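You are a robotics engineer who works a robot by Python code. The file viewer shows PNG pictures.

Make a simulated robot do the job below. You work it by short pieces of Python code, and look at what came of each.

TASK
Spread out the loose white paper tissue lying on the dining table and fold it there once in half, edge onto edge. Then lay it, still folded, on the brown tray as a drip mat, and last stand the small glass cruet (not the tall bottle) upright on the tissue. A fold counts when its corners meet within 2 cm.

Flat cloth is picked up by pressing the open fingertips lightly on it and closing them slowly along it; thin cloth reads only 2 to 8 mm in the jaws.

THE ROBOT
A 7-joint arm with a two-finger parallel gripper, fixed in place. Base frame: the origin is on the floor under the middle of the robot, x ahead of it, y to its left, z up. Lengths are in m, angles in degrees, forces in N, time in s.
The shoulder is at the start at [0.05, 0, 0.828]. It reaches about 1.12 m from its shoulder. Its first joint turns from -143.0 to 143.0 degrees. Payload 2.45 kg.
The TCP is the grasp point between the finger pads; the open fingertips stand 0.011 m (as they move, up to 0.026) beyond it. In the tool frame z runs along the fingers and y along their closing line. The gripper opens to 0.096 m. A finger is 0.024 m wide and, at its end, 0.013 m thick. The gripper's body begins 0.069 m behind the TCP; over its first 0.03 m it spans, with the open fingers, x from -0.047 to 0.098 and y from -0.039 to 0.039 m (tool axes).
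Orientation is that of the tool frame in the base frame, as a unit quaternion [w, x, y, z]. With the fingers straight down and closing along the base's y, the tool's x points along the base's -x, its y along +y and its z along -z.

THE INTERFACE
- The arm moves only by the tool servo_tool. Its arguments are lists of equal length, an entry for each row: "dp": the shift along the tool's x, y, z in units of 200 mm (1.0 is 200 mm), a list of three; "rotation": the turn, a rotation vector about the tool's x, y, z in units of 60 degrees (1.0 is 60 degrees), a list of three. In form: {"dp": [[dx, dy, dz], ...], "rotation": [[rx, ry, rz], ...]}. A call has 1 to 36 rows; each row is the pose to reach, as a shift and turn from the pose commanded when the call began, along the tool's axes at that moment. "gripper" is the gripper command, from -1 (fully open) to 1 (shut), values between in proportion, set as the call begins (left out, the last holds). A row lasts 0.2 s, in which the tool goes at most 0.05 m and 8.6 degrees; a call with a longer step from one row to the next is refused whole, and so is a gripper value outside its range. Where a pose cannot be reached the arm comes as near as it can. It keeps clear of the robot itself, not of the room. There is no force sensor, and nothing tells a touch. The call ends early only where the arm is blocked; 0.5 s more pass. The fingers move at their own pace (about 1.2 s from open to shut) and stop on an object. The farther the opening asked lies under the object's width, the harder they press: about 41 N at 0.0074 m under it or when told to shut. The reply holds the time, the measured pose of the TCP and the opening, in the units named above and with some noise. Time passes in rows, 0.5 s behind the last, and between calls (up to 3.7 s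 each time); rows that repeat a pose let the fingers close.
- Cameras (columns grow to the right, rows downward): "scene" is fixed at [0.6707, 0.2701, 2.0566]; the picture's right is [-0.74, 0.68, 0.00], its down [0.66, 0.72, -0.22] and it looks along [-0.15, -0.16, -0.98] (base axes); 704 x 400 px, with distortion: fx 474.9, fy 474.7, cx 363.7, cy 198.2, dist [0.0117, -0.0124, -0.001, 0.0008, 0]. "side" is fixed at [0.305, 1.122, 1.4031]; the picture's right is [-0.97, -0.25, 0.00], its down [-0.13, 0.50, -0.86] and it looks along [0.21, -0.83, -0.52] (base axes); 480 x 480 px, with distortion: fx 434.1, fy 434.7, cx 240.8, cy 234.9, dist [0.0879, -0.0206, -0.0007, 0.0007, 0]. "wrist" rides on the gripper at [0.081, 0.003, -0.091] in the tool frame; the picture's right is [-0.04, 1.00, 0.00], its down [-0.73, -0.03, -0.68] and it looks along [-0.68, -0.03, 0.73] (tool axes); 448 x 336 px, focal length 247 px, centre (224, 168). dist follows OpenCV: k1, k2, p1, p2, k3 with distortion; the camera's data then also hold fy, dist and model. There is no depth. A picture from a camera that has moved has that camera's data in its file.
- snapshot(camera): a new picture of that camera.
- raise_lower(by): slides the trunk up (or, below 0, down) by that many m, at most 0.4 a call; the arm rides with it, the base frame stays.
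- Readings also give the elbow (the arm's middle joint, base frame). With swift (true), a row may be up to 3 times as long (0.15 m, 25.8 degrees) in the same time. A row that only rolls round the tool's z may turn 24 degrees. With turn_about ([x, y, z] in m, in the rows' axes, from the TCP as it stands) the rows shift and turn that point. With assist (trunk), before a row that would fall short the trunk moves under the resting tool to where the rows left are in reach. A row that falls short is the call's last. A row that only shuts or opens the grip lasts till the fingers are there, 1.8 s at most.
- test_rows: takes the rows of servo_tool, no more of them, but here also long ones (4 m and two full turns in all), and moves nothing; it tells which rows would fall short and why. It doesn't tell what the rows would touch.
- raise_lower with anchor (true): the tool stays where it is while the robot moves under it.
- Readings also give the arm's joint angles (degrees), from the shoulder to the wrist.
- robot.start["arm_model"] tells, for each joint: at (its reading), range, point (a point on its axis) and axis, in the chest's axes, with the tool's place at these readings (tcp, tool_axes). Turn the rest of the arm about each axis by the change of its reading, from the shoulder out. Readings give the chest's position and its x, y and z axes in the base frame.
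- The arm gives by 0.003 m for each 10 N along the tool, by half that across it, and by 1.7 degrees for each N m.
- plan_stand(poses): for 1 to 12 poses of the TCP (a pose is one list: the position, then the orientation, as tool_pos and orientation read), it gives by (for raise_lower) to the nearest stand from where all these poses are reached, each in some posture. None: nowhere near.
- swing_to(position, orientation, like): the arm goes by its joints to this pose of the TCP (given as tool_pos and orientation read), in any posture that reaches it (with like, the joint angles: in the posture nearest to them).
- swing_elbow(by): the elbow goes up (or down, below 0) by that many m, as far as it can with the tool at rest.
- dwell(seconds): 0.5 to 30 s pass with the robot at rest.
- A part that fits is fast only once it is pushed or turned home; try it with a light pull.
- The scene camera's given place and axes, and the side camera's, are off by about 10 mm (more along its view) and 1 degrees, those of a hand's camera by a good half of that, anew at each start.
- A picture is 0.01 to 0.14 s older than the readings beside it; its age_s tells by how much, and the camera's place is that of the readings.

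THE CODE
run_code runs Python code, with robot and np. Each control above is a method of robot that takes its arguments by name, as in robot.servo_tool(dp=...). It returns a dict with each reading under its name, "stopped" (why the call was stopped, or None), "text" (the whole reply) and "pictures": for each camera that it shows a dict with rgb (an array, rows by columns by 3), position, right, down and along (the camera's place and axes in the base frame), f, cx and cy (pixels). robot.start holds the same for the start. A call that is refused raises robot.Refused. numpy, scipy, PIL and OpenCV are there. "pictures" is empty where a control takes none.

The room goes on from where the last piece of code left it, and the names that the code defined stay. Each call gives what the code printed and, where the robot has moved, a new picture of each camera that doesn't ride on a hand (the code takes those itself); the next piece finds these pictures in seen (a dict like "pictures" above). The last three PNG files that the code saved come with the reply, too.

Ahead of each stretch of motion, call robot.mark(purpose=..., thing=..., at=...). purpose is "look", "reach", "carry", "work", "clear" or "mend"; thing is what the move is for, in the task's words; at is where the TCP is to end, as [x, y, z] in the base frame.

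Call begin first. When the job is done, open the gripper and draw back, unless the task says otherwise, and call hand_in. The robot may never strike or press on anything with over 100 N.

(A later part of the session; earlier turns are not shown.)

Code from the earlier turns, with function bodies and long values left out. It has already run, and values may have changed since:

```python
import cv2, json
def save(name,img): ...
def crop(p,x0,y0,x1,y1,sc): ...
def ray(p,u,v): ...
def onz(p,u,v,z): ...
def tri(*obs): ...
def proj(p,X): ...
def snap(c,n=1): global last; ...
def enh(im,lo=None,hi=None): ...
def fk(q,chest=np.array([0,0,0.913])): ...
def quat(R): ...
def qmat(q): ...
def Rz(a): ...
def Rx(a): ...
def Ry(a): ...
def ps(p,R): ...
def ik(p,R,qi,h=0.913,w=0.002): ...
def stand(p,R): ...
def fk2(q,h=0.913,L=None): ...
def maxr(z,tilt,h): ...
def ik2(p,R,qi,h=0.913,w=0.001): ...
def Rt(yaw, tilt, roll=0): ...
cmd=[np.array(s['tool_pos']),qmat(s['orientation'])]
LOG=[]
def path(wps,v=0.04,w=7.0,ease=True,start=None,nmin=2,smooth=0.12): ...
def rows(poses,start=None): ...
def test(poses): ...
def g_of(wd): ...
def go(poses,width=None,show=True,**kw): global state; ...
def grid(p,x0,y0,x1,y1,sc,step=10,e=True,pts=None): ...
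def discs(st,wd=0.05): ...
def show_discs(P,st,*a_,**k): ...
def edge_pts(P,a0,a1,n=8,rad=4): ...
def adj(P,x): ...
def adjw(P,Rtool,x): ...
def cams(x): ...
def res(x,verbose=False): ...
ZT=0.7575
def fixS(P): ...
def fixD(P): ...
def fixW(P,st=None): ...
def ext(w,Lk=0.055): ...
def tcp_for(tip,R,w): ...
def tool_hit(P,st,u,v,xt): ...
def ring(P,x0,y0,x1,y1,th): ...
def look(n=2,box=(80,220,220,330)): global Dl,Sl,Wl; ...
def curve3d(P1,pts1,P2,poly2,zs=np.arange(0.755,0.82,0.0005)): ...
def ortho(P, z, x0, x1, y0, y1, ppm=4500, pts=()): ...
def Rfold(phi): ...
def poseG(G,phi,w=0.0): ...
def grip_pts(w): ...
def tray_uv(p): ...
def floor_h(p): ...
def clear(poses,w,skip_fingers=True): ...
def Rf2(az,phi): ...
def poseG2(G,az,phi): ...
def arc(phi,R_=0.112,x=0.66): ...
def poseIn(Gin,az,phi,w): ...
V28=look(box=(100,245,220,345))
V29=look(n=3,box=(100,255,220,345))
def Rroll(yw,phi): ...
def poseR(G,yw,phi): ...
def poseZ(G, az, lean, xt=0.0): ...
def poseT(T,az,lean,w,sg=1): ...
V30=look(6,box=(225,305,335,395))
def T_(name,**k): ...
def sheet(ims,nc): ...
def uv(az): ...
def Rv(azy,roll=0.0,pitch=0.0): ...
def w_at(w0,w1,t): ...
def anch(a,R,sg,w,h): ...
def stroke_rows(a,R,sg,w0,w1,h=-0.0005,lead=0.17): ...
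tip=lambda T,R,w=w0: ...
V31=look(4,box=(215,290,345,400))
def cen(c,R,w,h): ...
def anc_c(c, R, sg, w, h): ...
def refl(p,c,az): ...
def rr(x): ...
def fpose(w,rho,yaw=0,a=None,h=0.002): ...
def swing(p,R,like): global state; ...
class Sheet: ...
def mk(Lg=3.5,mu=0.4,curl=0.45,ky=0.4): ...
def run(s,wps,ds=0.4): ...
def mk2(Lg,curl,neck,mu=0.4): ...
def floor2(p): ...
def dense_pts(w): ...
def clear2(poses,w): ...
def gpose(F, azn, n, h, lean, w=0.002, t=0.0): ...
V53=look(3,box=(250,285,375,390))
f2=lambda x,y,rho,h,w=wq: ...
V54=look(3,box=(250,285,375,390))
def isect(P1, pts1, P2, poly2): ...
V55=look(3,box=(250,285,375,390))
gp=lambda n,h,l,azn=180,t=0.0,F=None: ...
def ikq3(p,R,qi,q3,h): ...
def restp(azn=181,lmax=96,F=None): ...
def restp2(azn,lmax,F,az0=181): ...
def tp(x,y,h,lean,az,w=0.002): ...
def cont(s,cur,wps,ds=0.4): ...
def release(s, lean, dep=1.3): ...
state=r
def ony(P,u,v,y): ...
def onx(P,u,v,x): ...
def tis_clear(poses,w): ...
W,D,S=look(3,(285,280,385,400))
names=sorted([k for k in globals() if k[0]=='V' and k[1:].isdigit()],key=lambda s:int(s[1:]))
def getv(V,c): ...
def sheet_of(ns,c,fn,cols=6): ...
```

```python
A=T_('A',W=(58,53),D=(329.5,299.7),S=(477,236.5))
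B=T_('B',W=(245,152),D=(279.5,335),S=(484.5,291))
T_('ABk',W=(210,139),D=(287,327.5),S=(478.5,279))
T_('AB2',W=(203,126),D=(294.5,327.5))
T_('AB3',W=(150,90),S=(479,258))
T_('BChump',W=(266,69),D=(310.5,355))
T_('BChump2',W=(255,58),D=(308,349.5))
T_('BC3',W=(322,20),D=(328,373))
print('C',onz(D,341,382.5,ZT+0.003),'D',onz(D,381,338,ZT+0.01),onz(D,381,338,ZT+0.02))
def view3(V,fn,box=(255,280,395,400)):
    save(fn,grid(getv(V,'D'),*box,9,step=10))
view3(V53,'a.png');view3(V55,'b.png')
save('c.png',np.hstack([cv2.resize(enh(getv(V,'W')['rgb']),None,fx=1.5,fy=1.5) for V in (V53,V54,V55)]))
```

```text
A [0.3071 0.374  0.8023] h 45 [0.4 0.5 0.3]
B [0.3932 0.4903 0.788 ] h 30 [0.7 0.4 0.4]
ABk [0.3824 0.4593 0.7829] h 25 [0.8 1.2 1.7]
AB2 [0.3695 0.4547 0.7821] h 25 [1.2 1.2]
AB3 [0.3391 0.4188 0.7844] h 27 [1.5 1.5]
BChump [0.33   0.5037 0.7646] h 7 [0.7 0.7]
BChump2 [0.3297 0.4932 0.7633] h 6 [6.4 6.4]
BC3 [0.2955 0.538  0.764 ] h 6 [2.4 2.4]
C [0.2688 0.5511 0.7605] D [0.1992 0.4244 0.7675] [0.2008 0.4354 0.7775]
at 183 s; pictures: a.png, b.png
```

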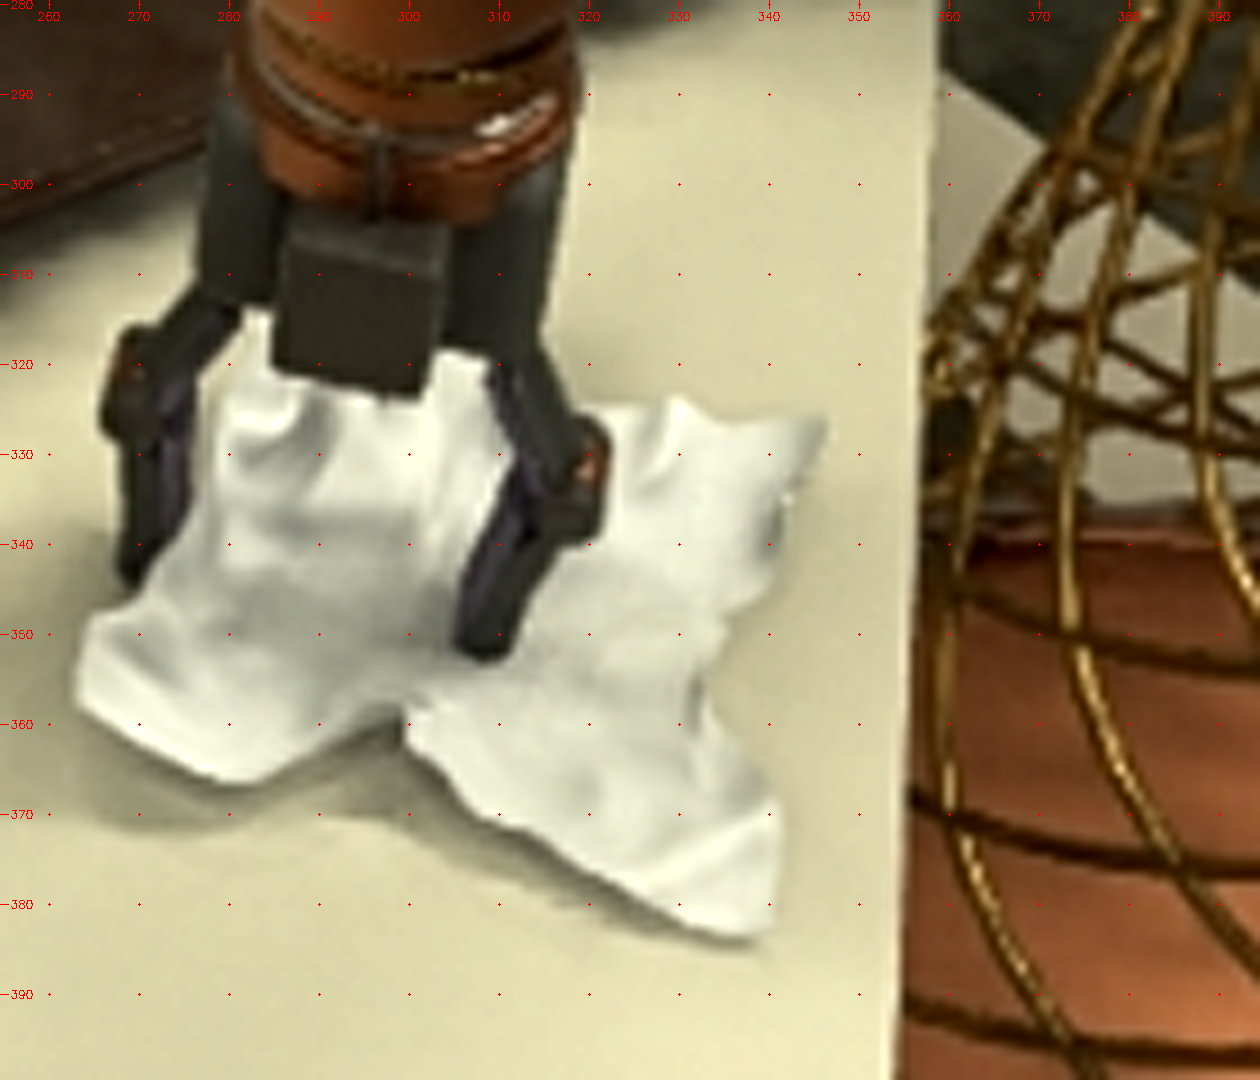

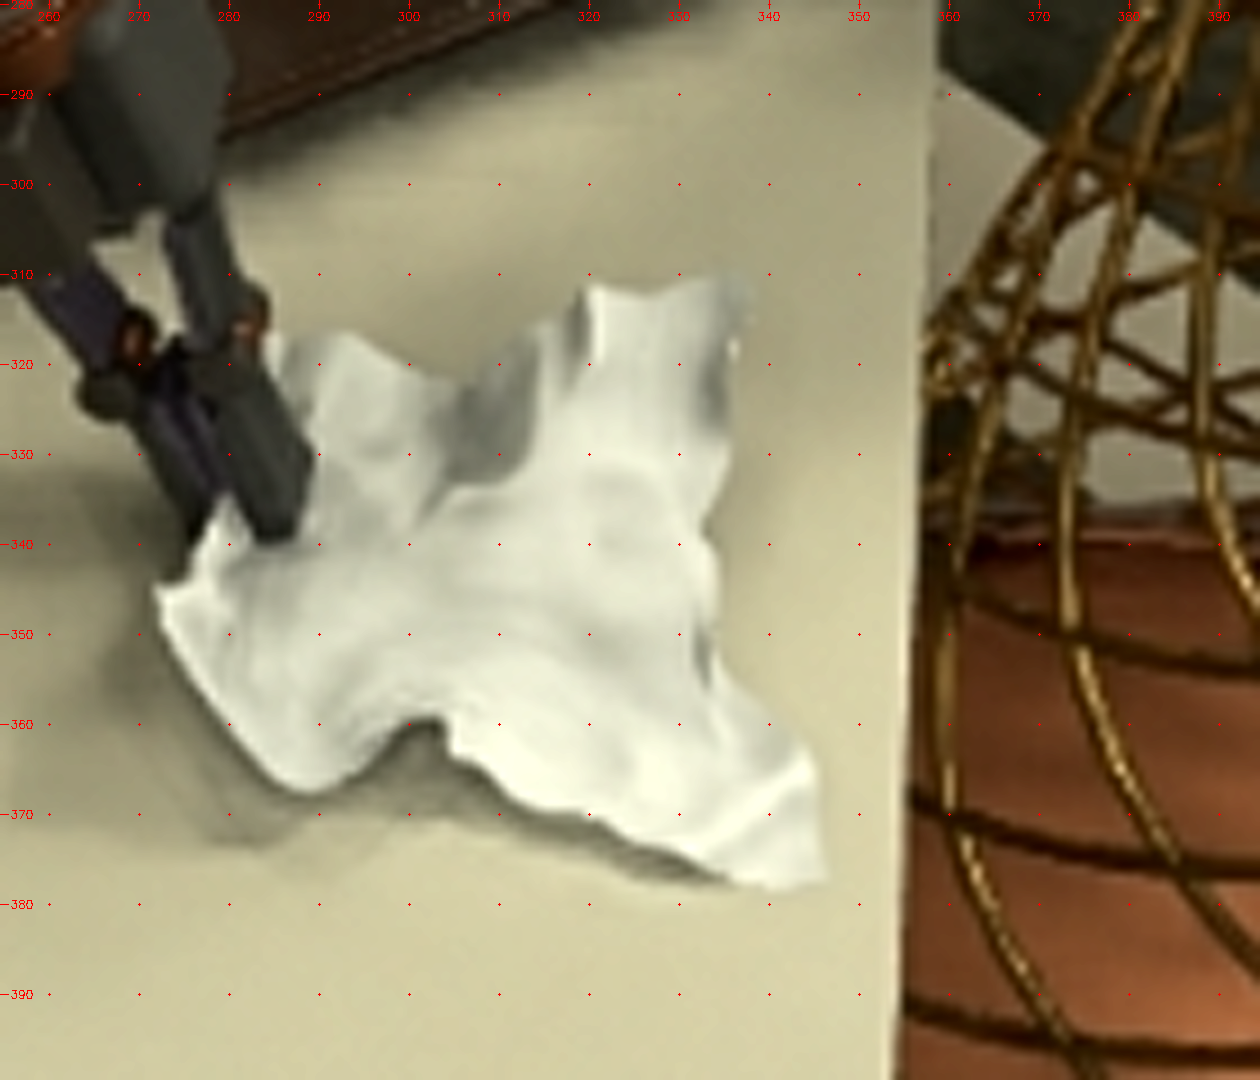

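```python
def big(V,c,box,k):
    P=getv(V,c);return cv2.resize(enh(P['rgb'][box[1]:box[3],box[0]:box[2]]),None,fx=k,fy=k,interpolation=cv2.INTER_CUBIC)
save('a.png',np.vstack([np.hstack([big(V,'W',(60,0,380,240),2.2) for V in (V28,V29)]),np.hstack([big(V,'W',(60,0,380,240),2.2) for V in (V30,V31)])]))
save('b.png',np.vstack([np.hstack([big(V,'D',(90,240,200,340),6) for V in (V28,V29)]),np.hstack([big(V,'D',(220,300,330,400),6) for V in (V30,V31)])]))
```

```text
at 183 s; pictures: a.png, b.png
```

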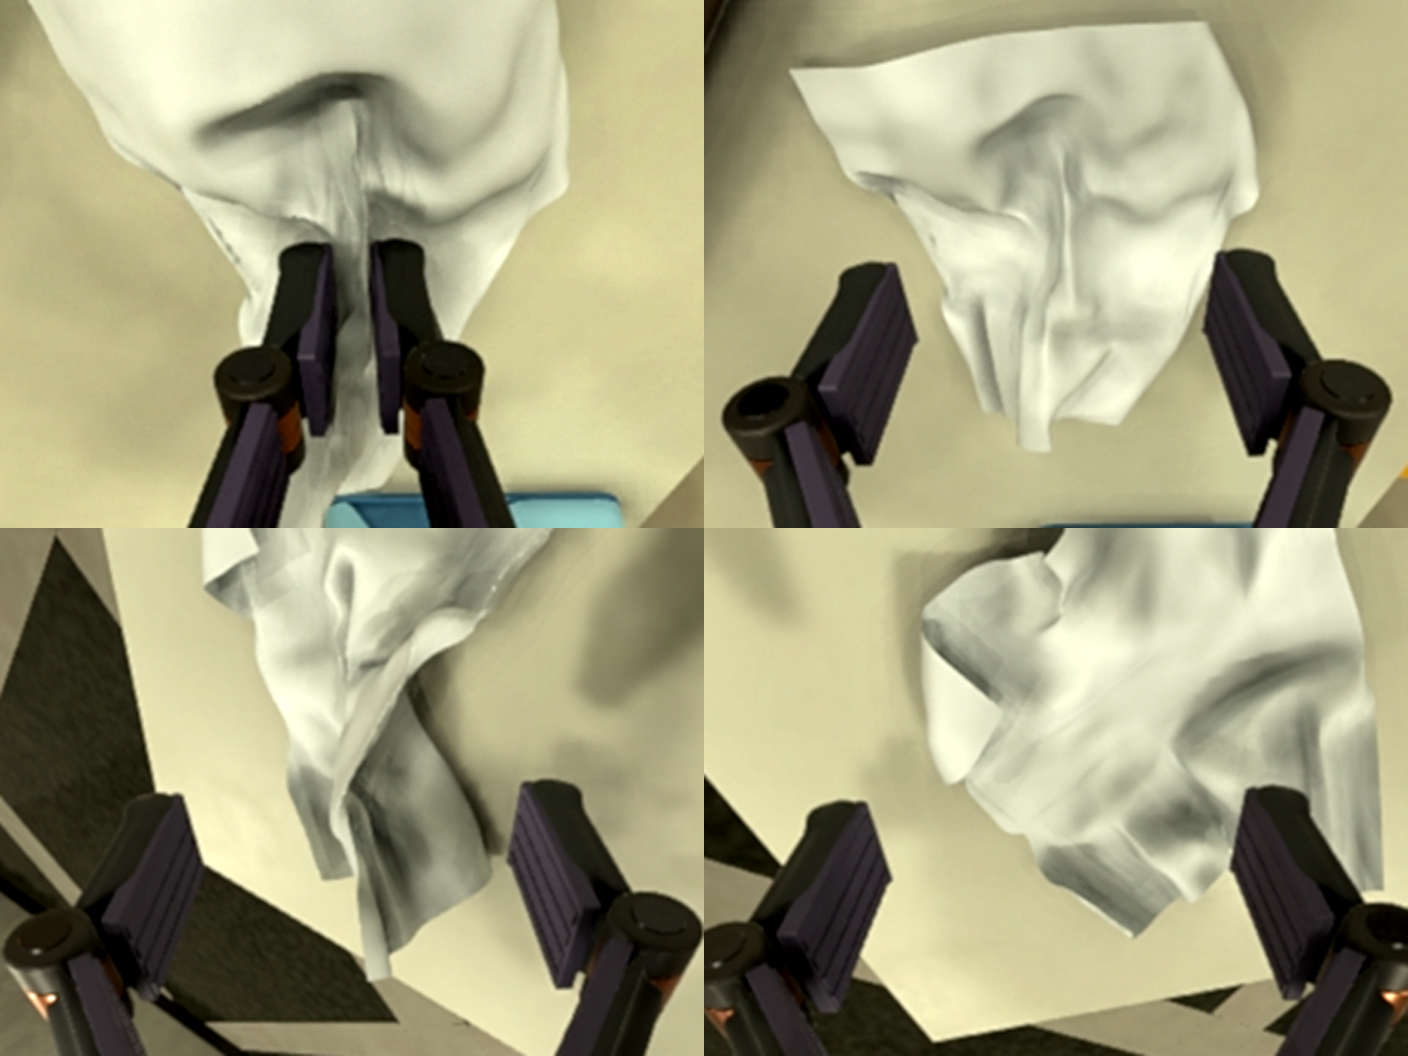

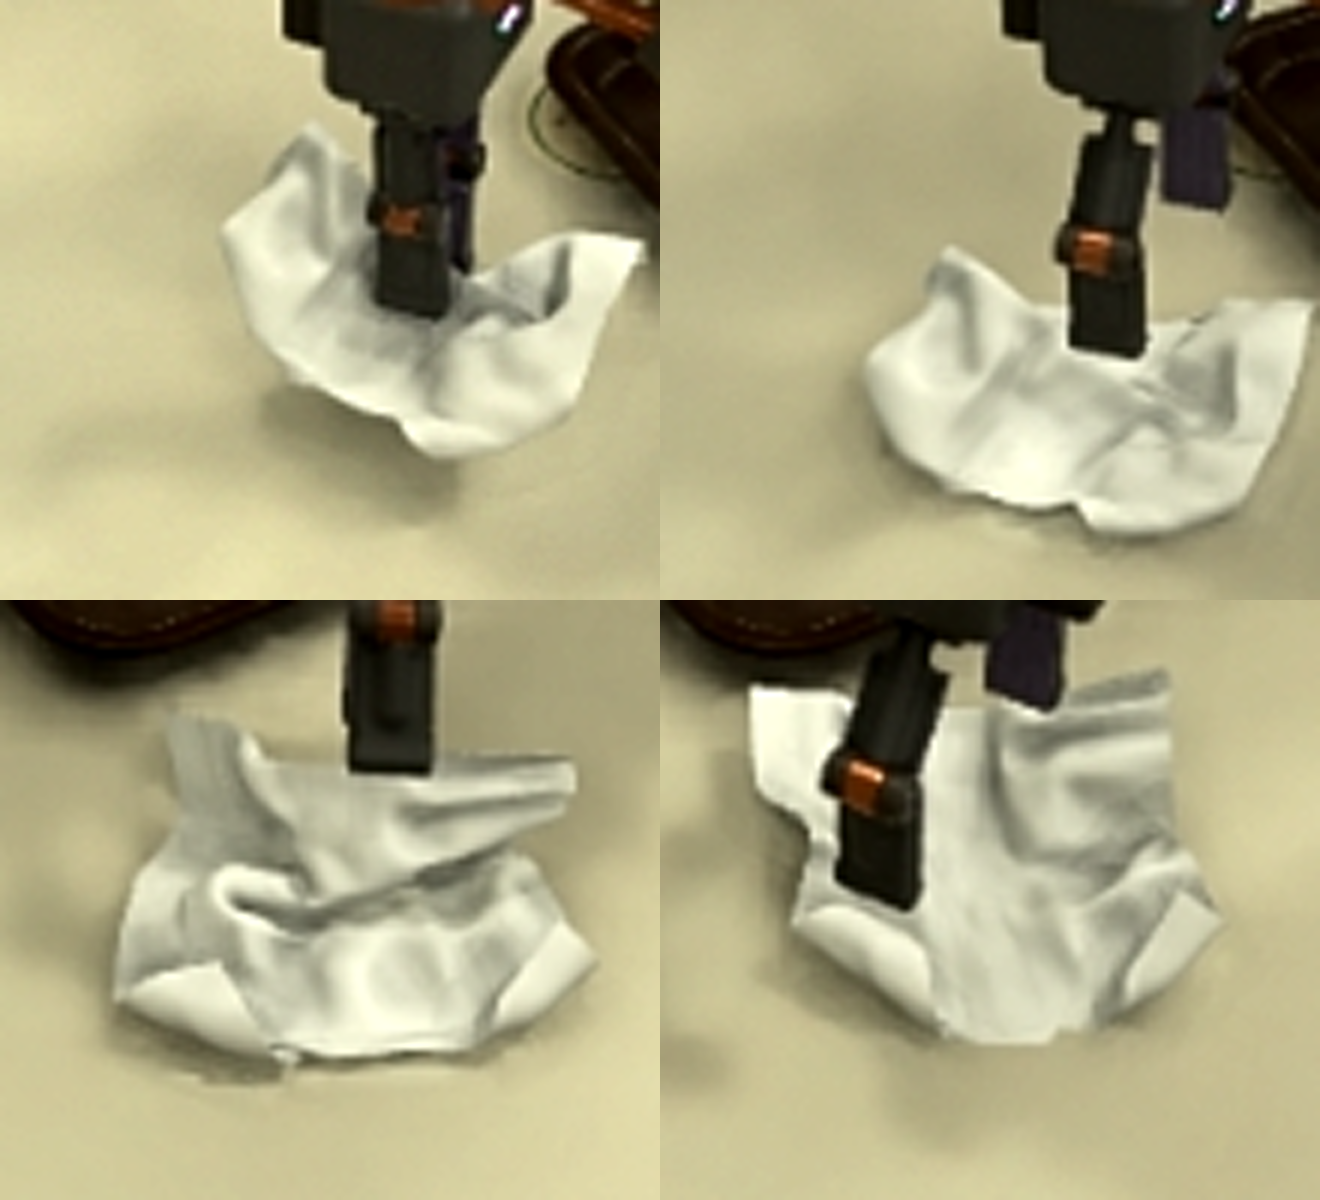

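```python
edW=[(58,53),(80,67),(100,75),(125,83),(150,90),(165,101),(175,110),(190,119),(203,126),(210,139),(228,147),(245,152)]
edS=np.array([(477,236.5),(476.7,243),(477.3,248),(478.3,254),(479.2,259),(479.4,266),(479.5,273),(478.3,279),(481,285),(484.5,291)])
def curve_match(P1,uv1,P2,cur2,zs=np.arange(0.0,0.07,0.0005)):
    c=np.vstack([np.linspace(cur2[i],cur2[i+1],20) for i in range(len(cur2)-1)])
    Q=np.array([onz(P1,*uv1,ZT+z) for z in zs]);u=proj(P2,Q)
    d=np.linalg.norm(u[:,None]-c[None],axis=2).min(1);i=d.argmin();ok=zs[d<d[i]+0.5]
    return Q[i],d[i],(ok.min(),ok.max())
E_=[]
for e in edW:
    q,d,r=curve_match(W,e,S,edS);E_.append(q);print(e,q.round(4),round((q[2]-ZT)*1000),round(d,2),np.round(r,3))
E_=np.array(E_)
edD=np.array([(329.5,299.7),(321,306.5),(312,314),(303,321.5),(294.5,327.5),(287,327.5),(279.5,335)])
for e in edW:
    q,d,r=curve_match(W,e,D,edD);print(e,q.round(4),round((q[2]-ZT)*1000),round(d,2),np.round(r,3))
```

```text
(58, 53) [0.3067 0.3741 0.803 ] 45 0.09 [0.044 0.046]
(80, 67) [0.3156 0.3826 0.801 ] 43 0.14 [0.042 0.045]
(100, 75) [0.3224 0.391  0.7965] 39 0.15 [0.038 0.041]
(125, 83) [0.3302 0.4034 0.791 ] 33 0.08 [0.032 0.036]
(150, 90) [0.3381 0.4177 0.785 ] 27 0.06 [0.026 0.029]
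(165, 101) [0.3466 0.4273 0.7855] 28 0.06 [0.026 0.03 ]
(175, 110) [0.3535 0.4339 0.7865] 29 0.08 [0.028 0.03 ]
(190, 119) [0.363  0.4443 0.784 ] 26 0.07 [0.025 0.028]
(203, 126) [0.3732 0.4537 0.7785] 21 0.1 [0.02  0.024]
(210, 139) [0.3823 0.4595 0.7845] 27 0.03 [0.026 0.028]
(228, 147) [0.3889 0.4749 0.787 ] 29 0.17 [0.028 0.031]
(245, 152) [0.3928 0.4896 0.789 ] 31 0.08 [0.03  0.032]
(58, 53) [0.3076 0.3725 0.8005] 43 0.07 [0.    0.045]
(80, 67) [0.3316 0.3586 0.759 ] 1 0.74 [0.    0.063]
(100, 75) [0.3379 0.3721 0.759 ] 1 0.39 [0.   0.07]
(125, 83) [0.3142 0.4182 0.827 ] 70 0.13 [0.022 0.07 ]
(150, 90) [0.3183 0.4306 0.8265] 69 1.35 [0.04 0.07]
(165, 101) [0.3246 0.4379 0.827 ] 70 0.33 [0.016 0.07 ]
(175, 110) [0.3696 0.4278 0.7585] 1 0.06 [0.    0.017]
(190, 119) [0.3726 0.4419 0.7685] 11 0.09 [0.009 0.013]
(203, 126) [0.3729 0.4538 0.779 ] 21 0.07 [0.02  0.024]
(210, 139) [0.3837 0.4594 0.7825] 25 0.39 [0.018 0.026]
(228, 147) [0.3818 0.4747 0.796 ] 38 0.21 [0.032 0.04 ]
(245, 152) [0.3768 0.4874 0.8085] 51 0.04 [0.03  0.052]
at 183 s; pictures: none, as the robot has not moved
```

```python
print(T_('crest',W=(168,70),S=(484,258)))
Em=np.array([0.351,0.4315]);aG=143;wG=0.036
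def lowtip(n,h,lean,az=aG,w=wG,E=Em): return anch(E+uv(az)[:2]*n/100,Rv(az,-lean),-1,w,h/1000)
Pap=path([lowtip(-2.2,50,-40),lowtip(-1.2,18,-50),lowtip(1.5,13,-50)],v=0.02,w=8)
print(len(Pap),test(Pap),clear2(Pap,wG))
def edge_clear(poses,w,E=None):
    E=E_ if E is None else E
    Ed=np.vstack([np.linspace(E[i],E[i+1],5) for i in range(len(E)-1)]);G_=dense_pts(w)
    return [int(1000*np.linalg.norm((G_@R.T+p)[:,None]-Ed[None],axis=2).min()) for p,R in poses]
print(edge_clear(Pap,wG))
F8=np.array([0.346,0.492])
for az in (165,160,155):
    seq=[lowtip(-1.2,18,-50),lowtip(1.5,13,-50),gp(-4.4,1.5,-45,az,0,F8),gp(-3,3.5,25,az,0,F8),gp(0,6.2,68,az,0,F8),gp(2.2,6,90,az,0,F8),gp(3.9,5,96,az,0,F8),gp(5.8,2.7,83,az,0,F8),gp(6.4,1.4,70,az,0,F8),gp(5,3,30,az,0,F8),gp(3,1,0,az,0,F8)]
    print(az,test(seq)[:400],clear2(seq,0.002))
```

```text
crest [0.3275 0.4305 0.7749] h 17 [0.2 0.2]
[0.3275 0.4305 0.7749]
14 every row is in reach [79, 77, 74, 70, 66, 62, 57, 52, 47, 40, 17, 7, 5, 4]
[50, 48, 46, 44, 44, 43, 42, 39, 35, 29, 15, 12, 8, 1]
165 every row is in reach [22, 17, 7, 31, 50, 21, 18, 10, 2, 25, 12]
160 every row is in reach [22, 17, 7, 31, 50, 21, 16, 10, 2, 25, 12]
155 every row is in reach [22, 17, 7, 31, 50, 21, 1, 10, 2, 25, 12]
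at 183 s; pictures: scene, side
```

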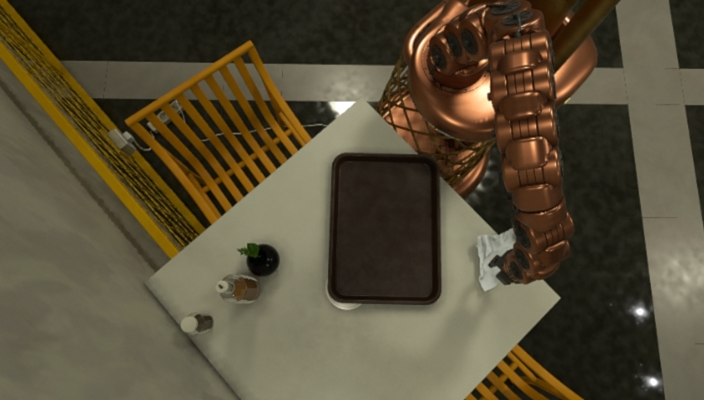

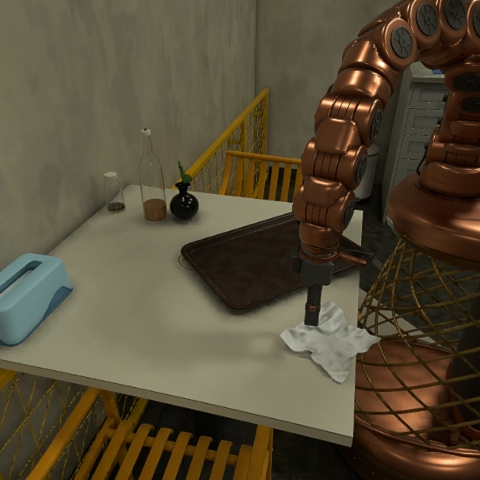

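```python
robot.mark(purpose='mend',thing='white paper tissue',at=[float(x) for x in Pap[-1][0]])
go(Pap)
W,D,S=look(3,(255,280,395,400));V59=(W,D,S)
```

```text
t 186.2 pos [0.3453, 0.4332, 0.803] err mm [-0.  -2.6  2.4] deg [ 0.1 -0.5 -0.2] w 0.0359 q [-65.3, 20.7, 30.3, 17.4, 14.2, 23.0, -47.0] chest 1.0232 stopped None
at 187 s; pictures: scene, side, a.png, b.png
```

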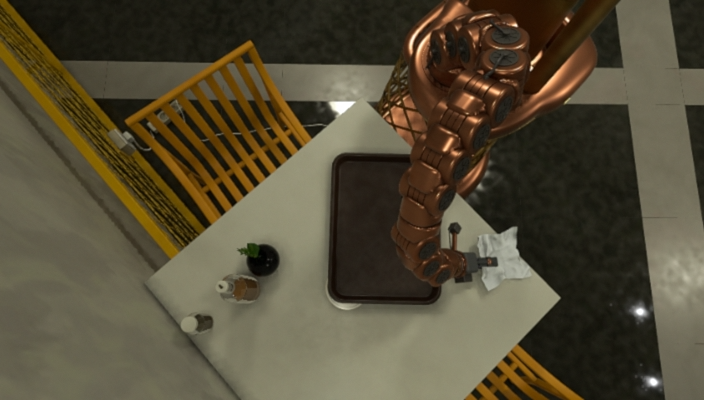

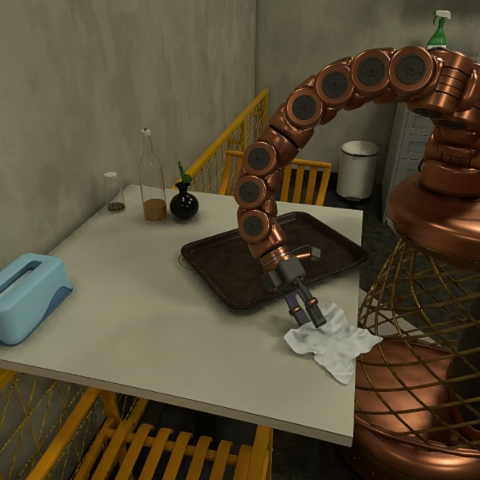

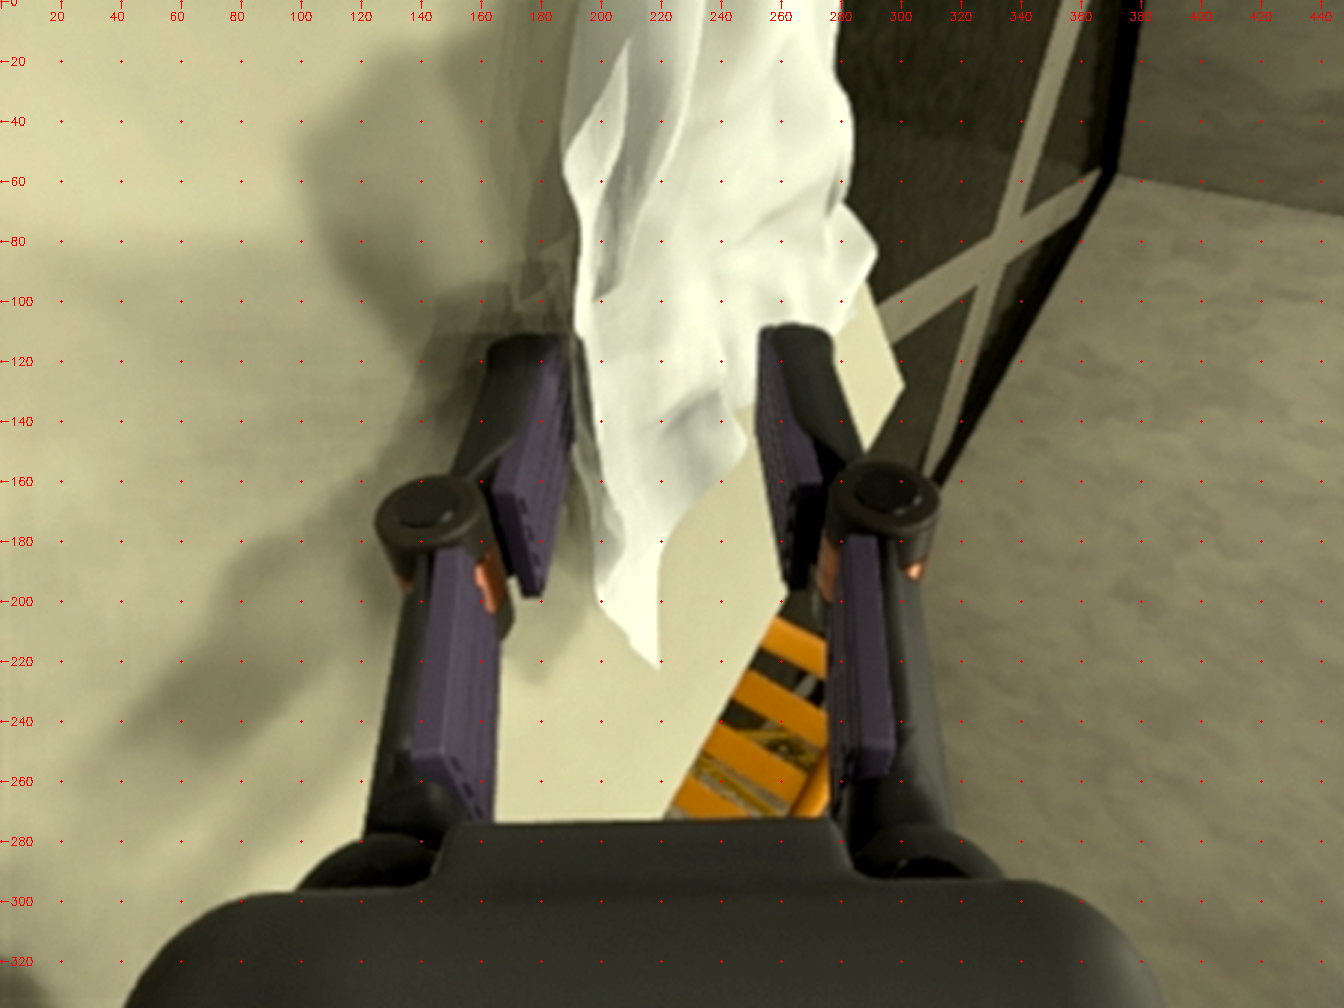

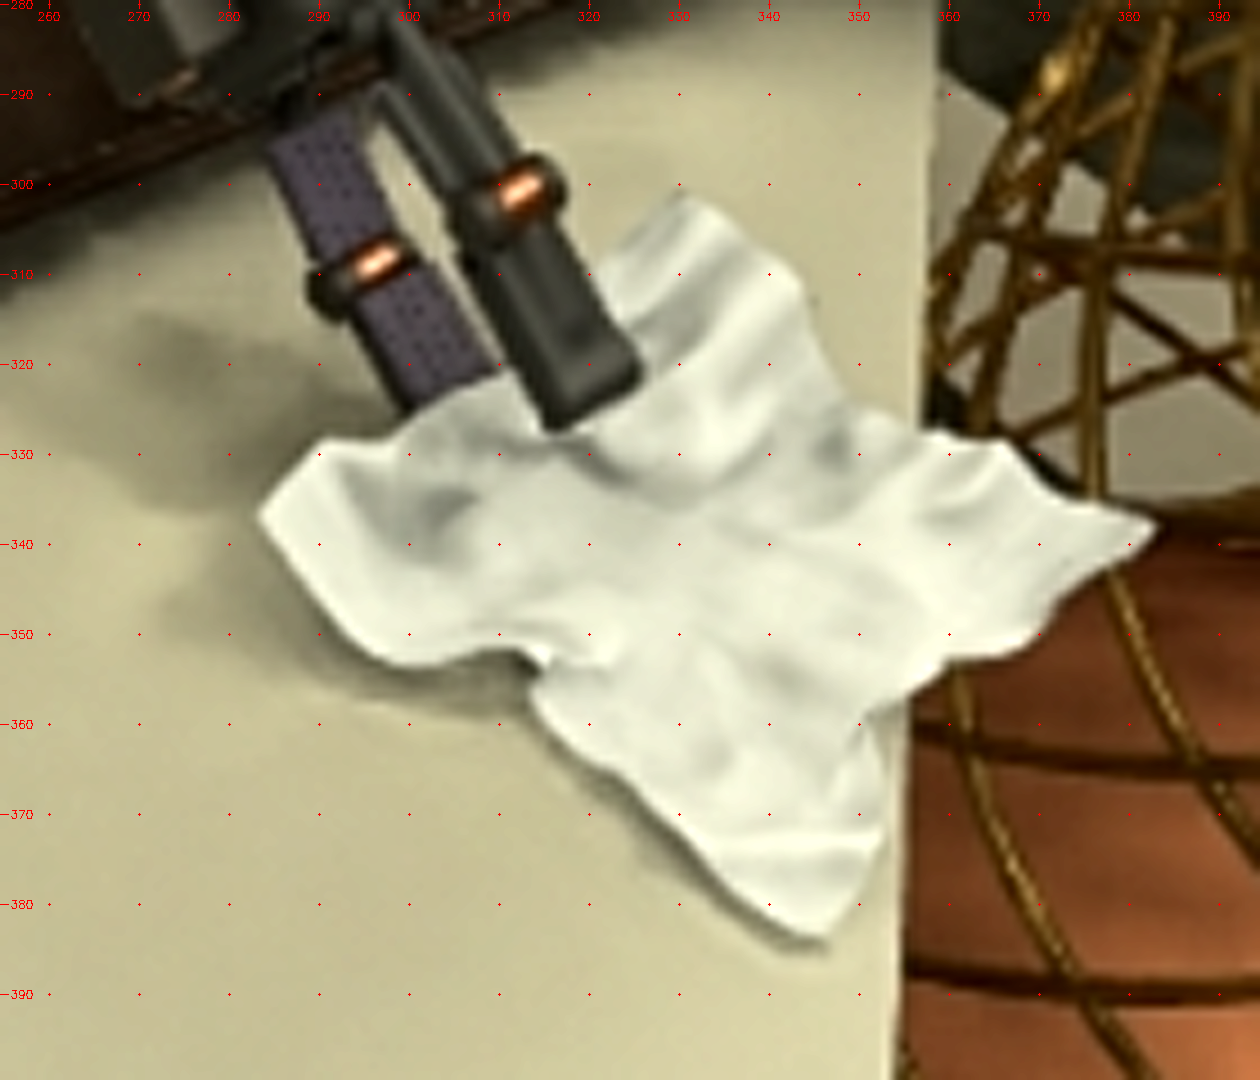

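```python
pm=np.array(state['tool_pos']);Rm=qmat(state['orientation'])
def tool(q): return Rm.T@(q-pm)
edD=np.array([(298,328.5),(301,324.5),(305,322.5),(310,320.7)])
for e in [(190,65),(193,80),(192,100),(196,120),(199,140),(201,160),(205,175)]:
    q,d,r=curve_match(W,e,D,edD);print(e,q.round(4),round((q[2]-ZT)*1000),round(d,2),np.round(r,3),'tool',(tool(q)*1000).round(0),'depth',round((ext(wG)-tool(q)[2])*1000))
for u,v in edD:
    o=D['position'];d=onz(D,u,v,ZT)-o
    for off in (0.0,0.004,0.008):
        t=(-wG/2+off-tool(o)[1])/(Rm.T@d)[1];x=tool(o+t*d);print((u,v),off,(x*1000).round(0),'depth',round((ext(wG)-x[2])*1000),proj(W,o+t*d).round(0))
save('a.png',grid(S,450,215,545,305,12,step=10))
```

```text
(190, 65) [0.3181 0.4091 0.777 ] 19 11.98 [0.014 0.024] tool [ 36. -15.  22.] depth 3
(193, 80) [0.3223 0.4144 0.778 ] 20 9.6 [0.016 0.024] tool [ 29. -14.  21.] depth 4
(192, 100) [0.33   0.4201 0.7785] 21 5.56 [0.018 0.024] tool [ 20. -16.  19.] depth 6
(196, 120) [0.3371 0.426  0.782 ] 24 1.89 [0.022 0.026] tool [ 11. -15.  15.] depth 10
(199, 140) [0.3448 0.4339 0.784 ] 26 0.14 [0.026 0.028] tool [ -0. -14.  13.] depth 13
(201, 160) [0.3535 0.4433 0.785 ] 27 0.04 [0.027 0.028] tool [-13. -14.  11.] depth 14
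(205, 175) [0.3601 0.4565 0.784 ] 26 0.1 [0.026 0.028] tool [-27. -13.  14.] depth 11
(np.float64(298.0), np.float64(328.5)) 0.0 [-26. -18.  15.] depth 10 [[197. 173.]]
(np.float64(298.0), np.float64(328.5)) 0.004 [-29. -14.  15.] depth 11 [[204. 176.]]
(np.float64(298.0), np.float64(328.5)) 0.008 [-32. -10.  15.] depth 11 [[211. 179.]]
(np.float64(301.0), np.float64(324.5)) 0.0 [-15. -18.  11.] depth 14 [[194. 164.]]
(np.float64(301.0), np.float64(324.5)) 0.004 [-18. -14.  11.] depth 14 [[202. 167.]]
(np.float64(301.0), np.float64(324.5)) 0.008 [-21. -10.  11.] depth 15 [[209. 171.]]
(np.float64(305.0), np.float64(322.5)) 0.0 [ -4. -18.  12.] depth 14 [[192. 148.]]
(np.float64(305.0), np.float64(322.5)) 0.004 [ -7. -14.  12.] depth 14 [[200. 152.]]
(np.float64(305.0), np.float64(322.5)) 0.008 [-10. -10.  11.] depth 14 [[208. 156.]]
(np.float64(310.0), np.float64(320.7)) 0.0 [  9. -18.  14.] depth 12 [[189. 125.]]
(np.float64(310.0), np.float64(320.7)) 0.004 [  6. -14.  14.] depth 12 [[198. 129.]]
(np.float64(310.0), np.float64(320.7)) 0.008 [  3. -10.  13.] depth 12 [[206. 134.]]
at 187 s; pictures: a.png
```

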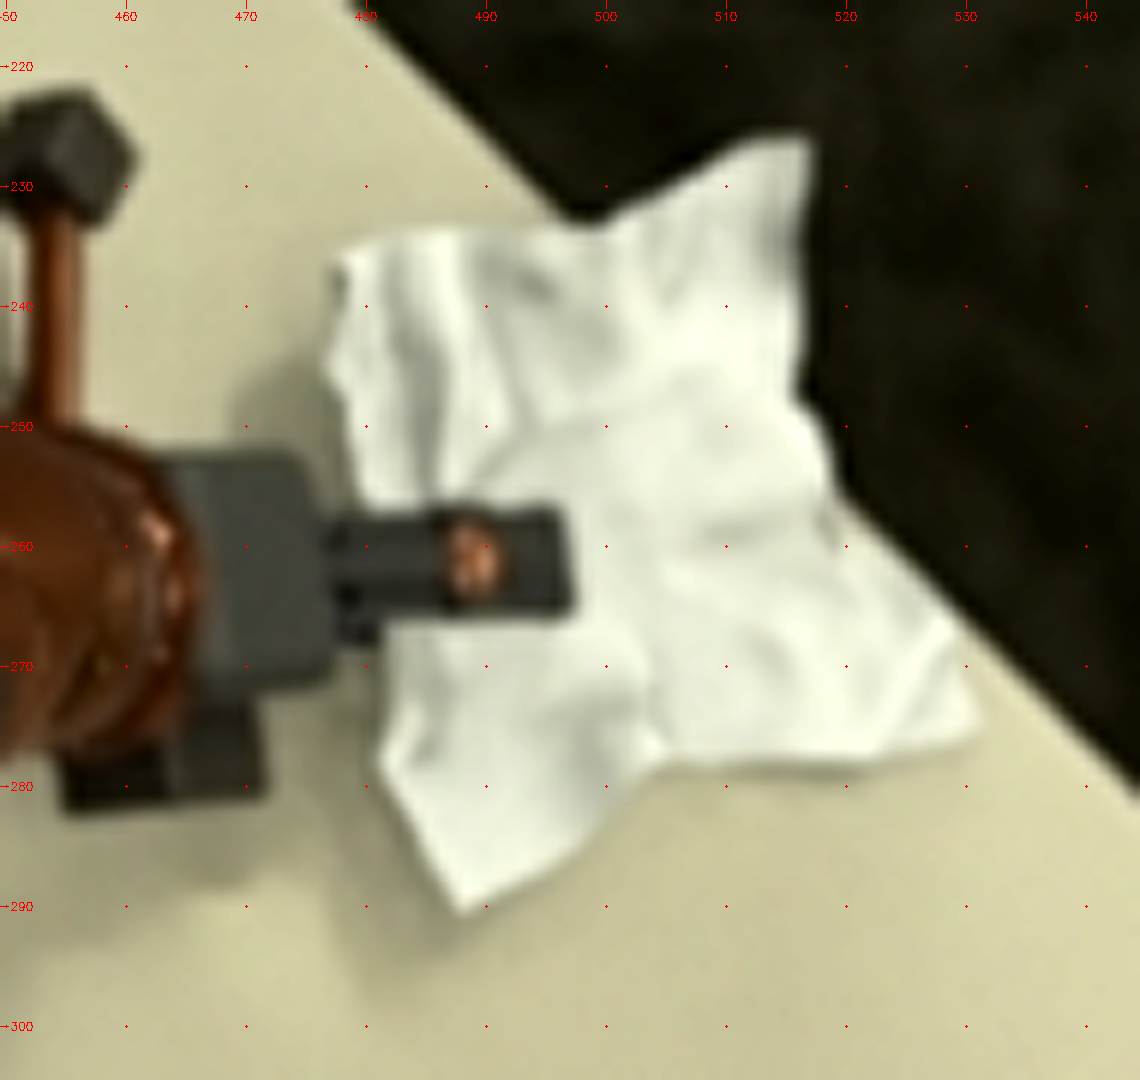

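```python
robot.mark(purpose='work',thing='white paper tissue',at=[float(x) for x in cmd[0]])
go([(cmd[0].copy(),cmd[1])],gripper=1.0)
W,D,S=look(3,(255,280,395,400));V60=(W,D,S)
save('c.png',grid(S,450,215,545,305,12,step=10))
```

```text
t 187.7 pos [0.3455, 0.4332, 0.8027] err mm [ 0.2 -2.6  2.1] deg [ 0.2 -0.5 -0.2] w 0.0015 q [-65.3, 20.7, 30.3, 17.4, 14.3, 23.1, -47.0] chest 1.0233 stopped None
at 188 s; pictures: scene, side, a.png, b.png, c.png
```

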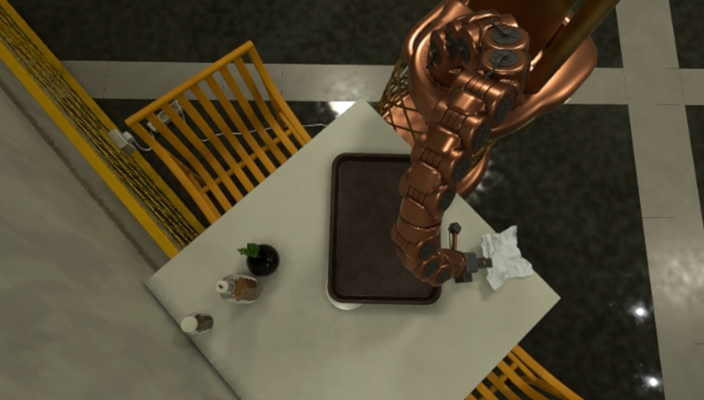

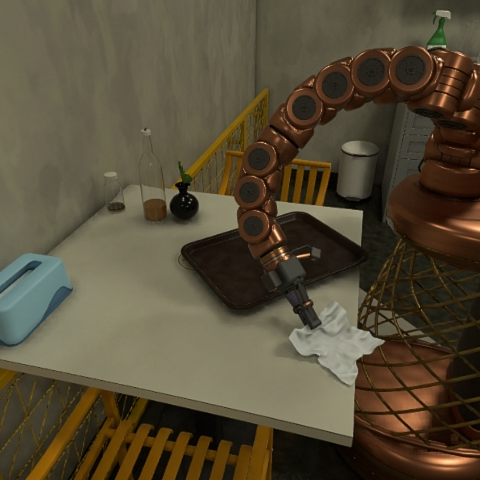

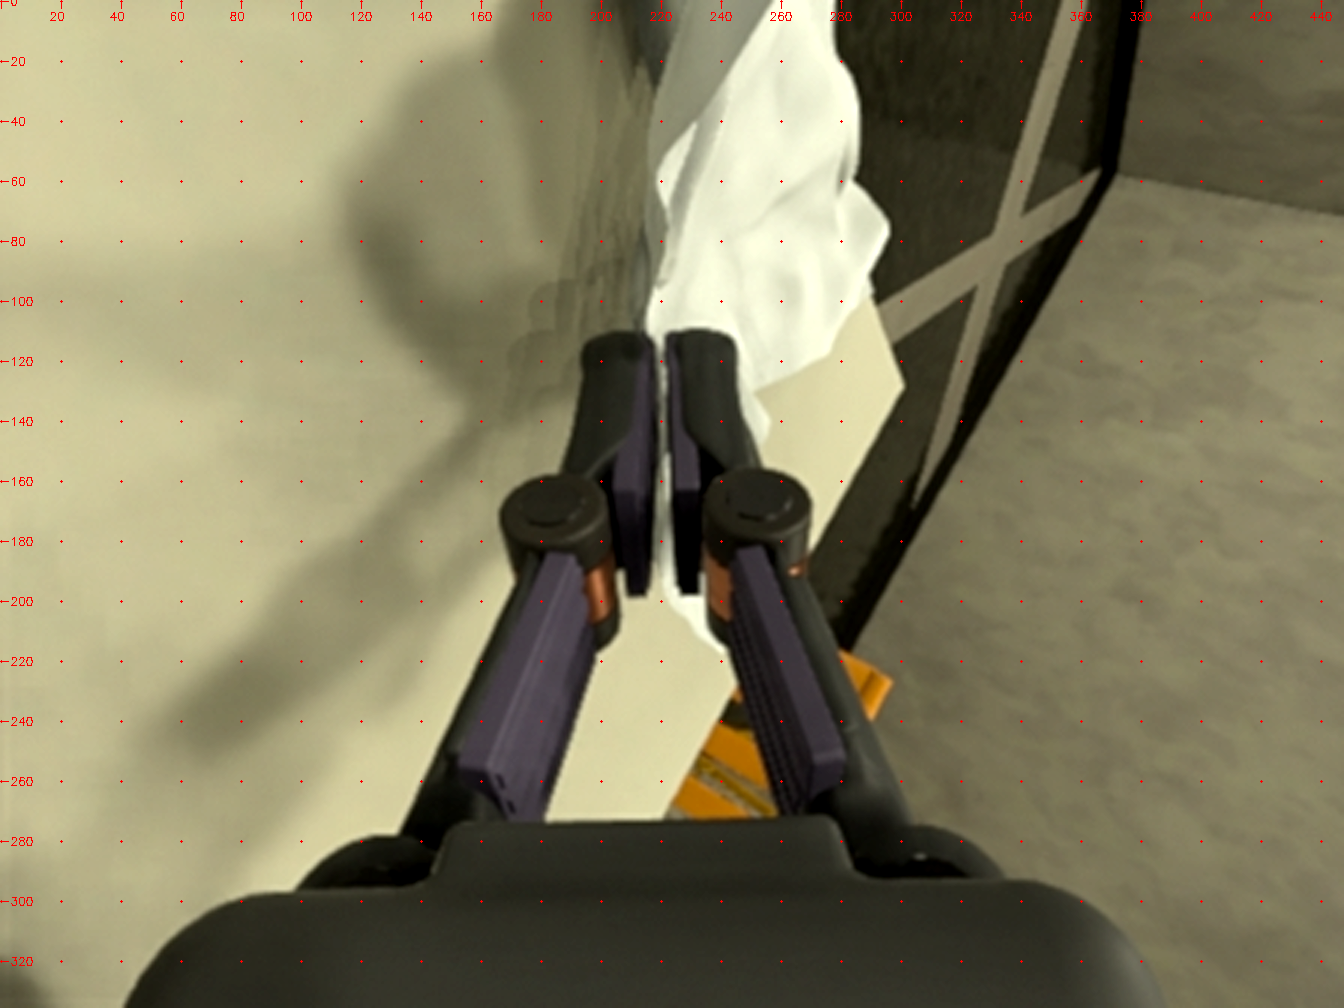

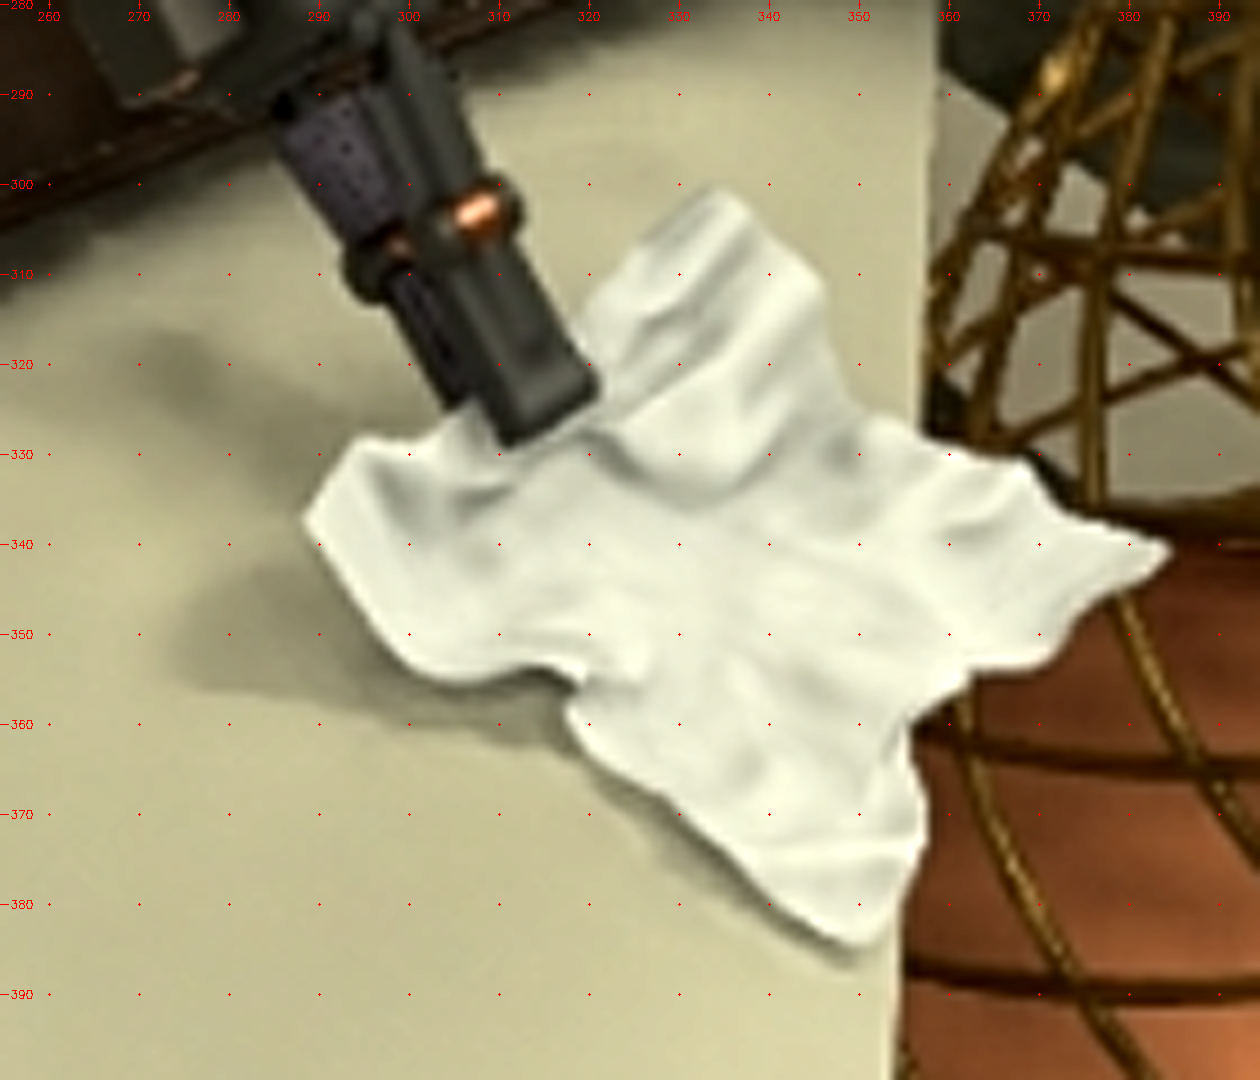

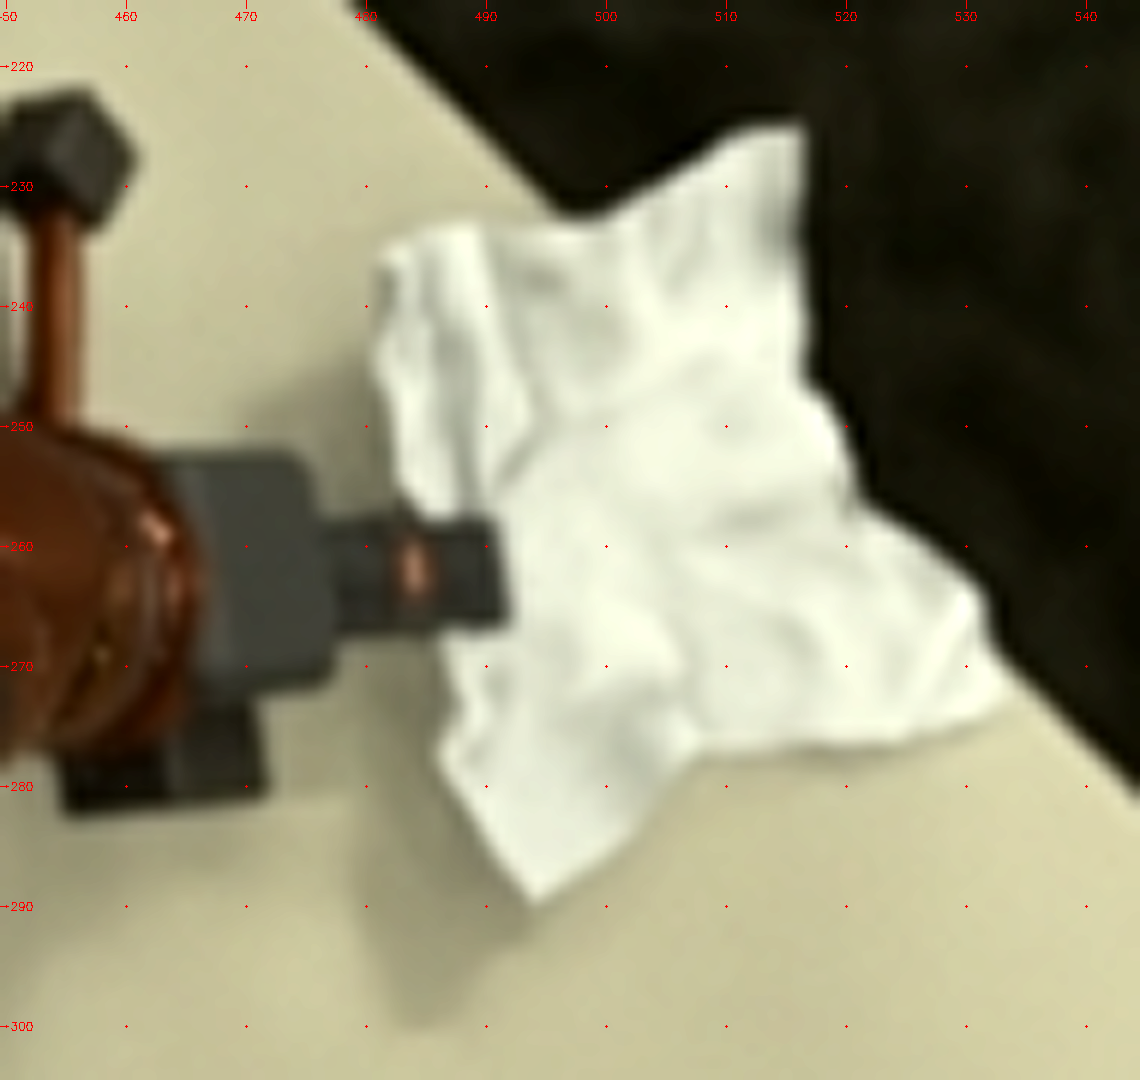

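```python
A=T_('A',D=(334,300.3),S=(481,236));B=T_('B',D=(288.3,337),S=(494.3,290));C=T_('C',D=(351.5,384.5),S=(533.5,272),W=(292,76))
C=T_('C',D=(351.5,384.5),S=(533.5,272));Dd=T_('D',D=(384.7,340.7),S=(516.7,224.7))
M=T_('CDmid',D=(355.5,360),S=(521.5,256))
tip=np.array(state['tool_pos'])+qmat(state['orientation'])[:,2]*ext(0.002);print('tip',tip,tip[2]-ZT)
for nm,q in zip('ABCDM',(A,B,C,Dd,M)): print(nm,'n',round((q-tip)[:2]@uv(143)[:2]*100,1),'t',round((q-tip)[:2]@uv(53)[:2]*100,1))
```

```text
A [0.2987 0.3801 0.8069] h 49 [0.5 0.5]
B [0.3744 0.5044 0.8001] h 43 [0.3 0.3]
C [0.2461 0.5478 0.7585] h 1 [4.3 5.6 9.5]
C [0.2508 0.5508 0.7606] h 3 [0.3 0.3]
D [0.1916 0.4288 0.7665] h 9 [0.5 0.5]
CDmid [0.2459 0.4973 0.768 ] h 10 [0.2 0.2]
tip [0.3302 0.4449 0.7864] 0.02889050531188464
A n -1.4 t -7.1
B n 0.1 t 7.4
C n 12.7 t 3.7
D n 10.1 t -9.6
M n 9.9 t -0.9
at 188 s; pictures: none, as the robot has not moved
```

```python
P_=path([tp(0.389,0.463,2.6,-42,151)],v=0.015,w=5);t_=test(P_);print(len(P_),t_,clear2(P_,0.002))
if 'every row' in t_:
    robot.mark(purpose='work',thing='white paper tissue',at=[float(x) for x in P_[-1][0]])
    go(P_)
    W,D,S=look(3,(235,280,375,400));V61=(W,D,S)
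    save('c.png',grid(S,440,225,535,315,12,step=10))
```

```text
7 every row is in reach [18, 18, 18, 18, 18, 18, 18]
t 189.7 pos [0.4034, 0.4538, 0.8042] err mm [-0.4 -1.   2. ] deg [ 0.  -0.2 -0.1] w 0.0015 q [-66.7, 23.9, 24.9, 11.5, 17.4, 28.2, -45.3] chest 1.0233 stopped None
at 190 s; pictures: scene, side, a.png, b.png, c.png
```

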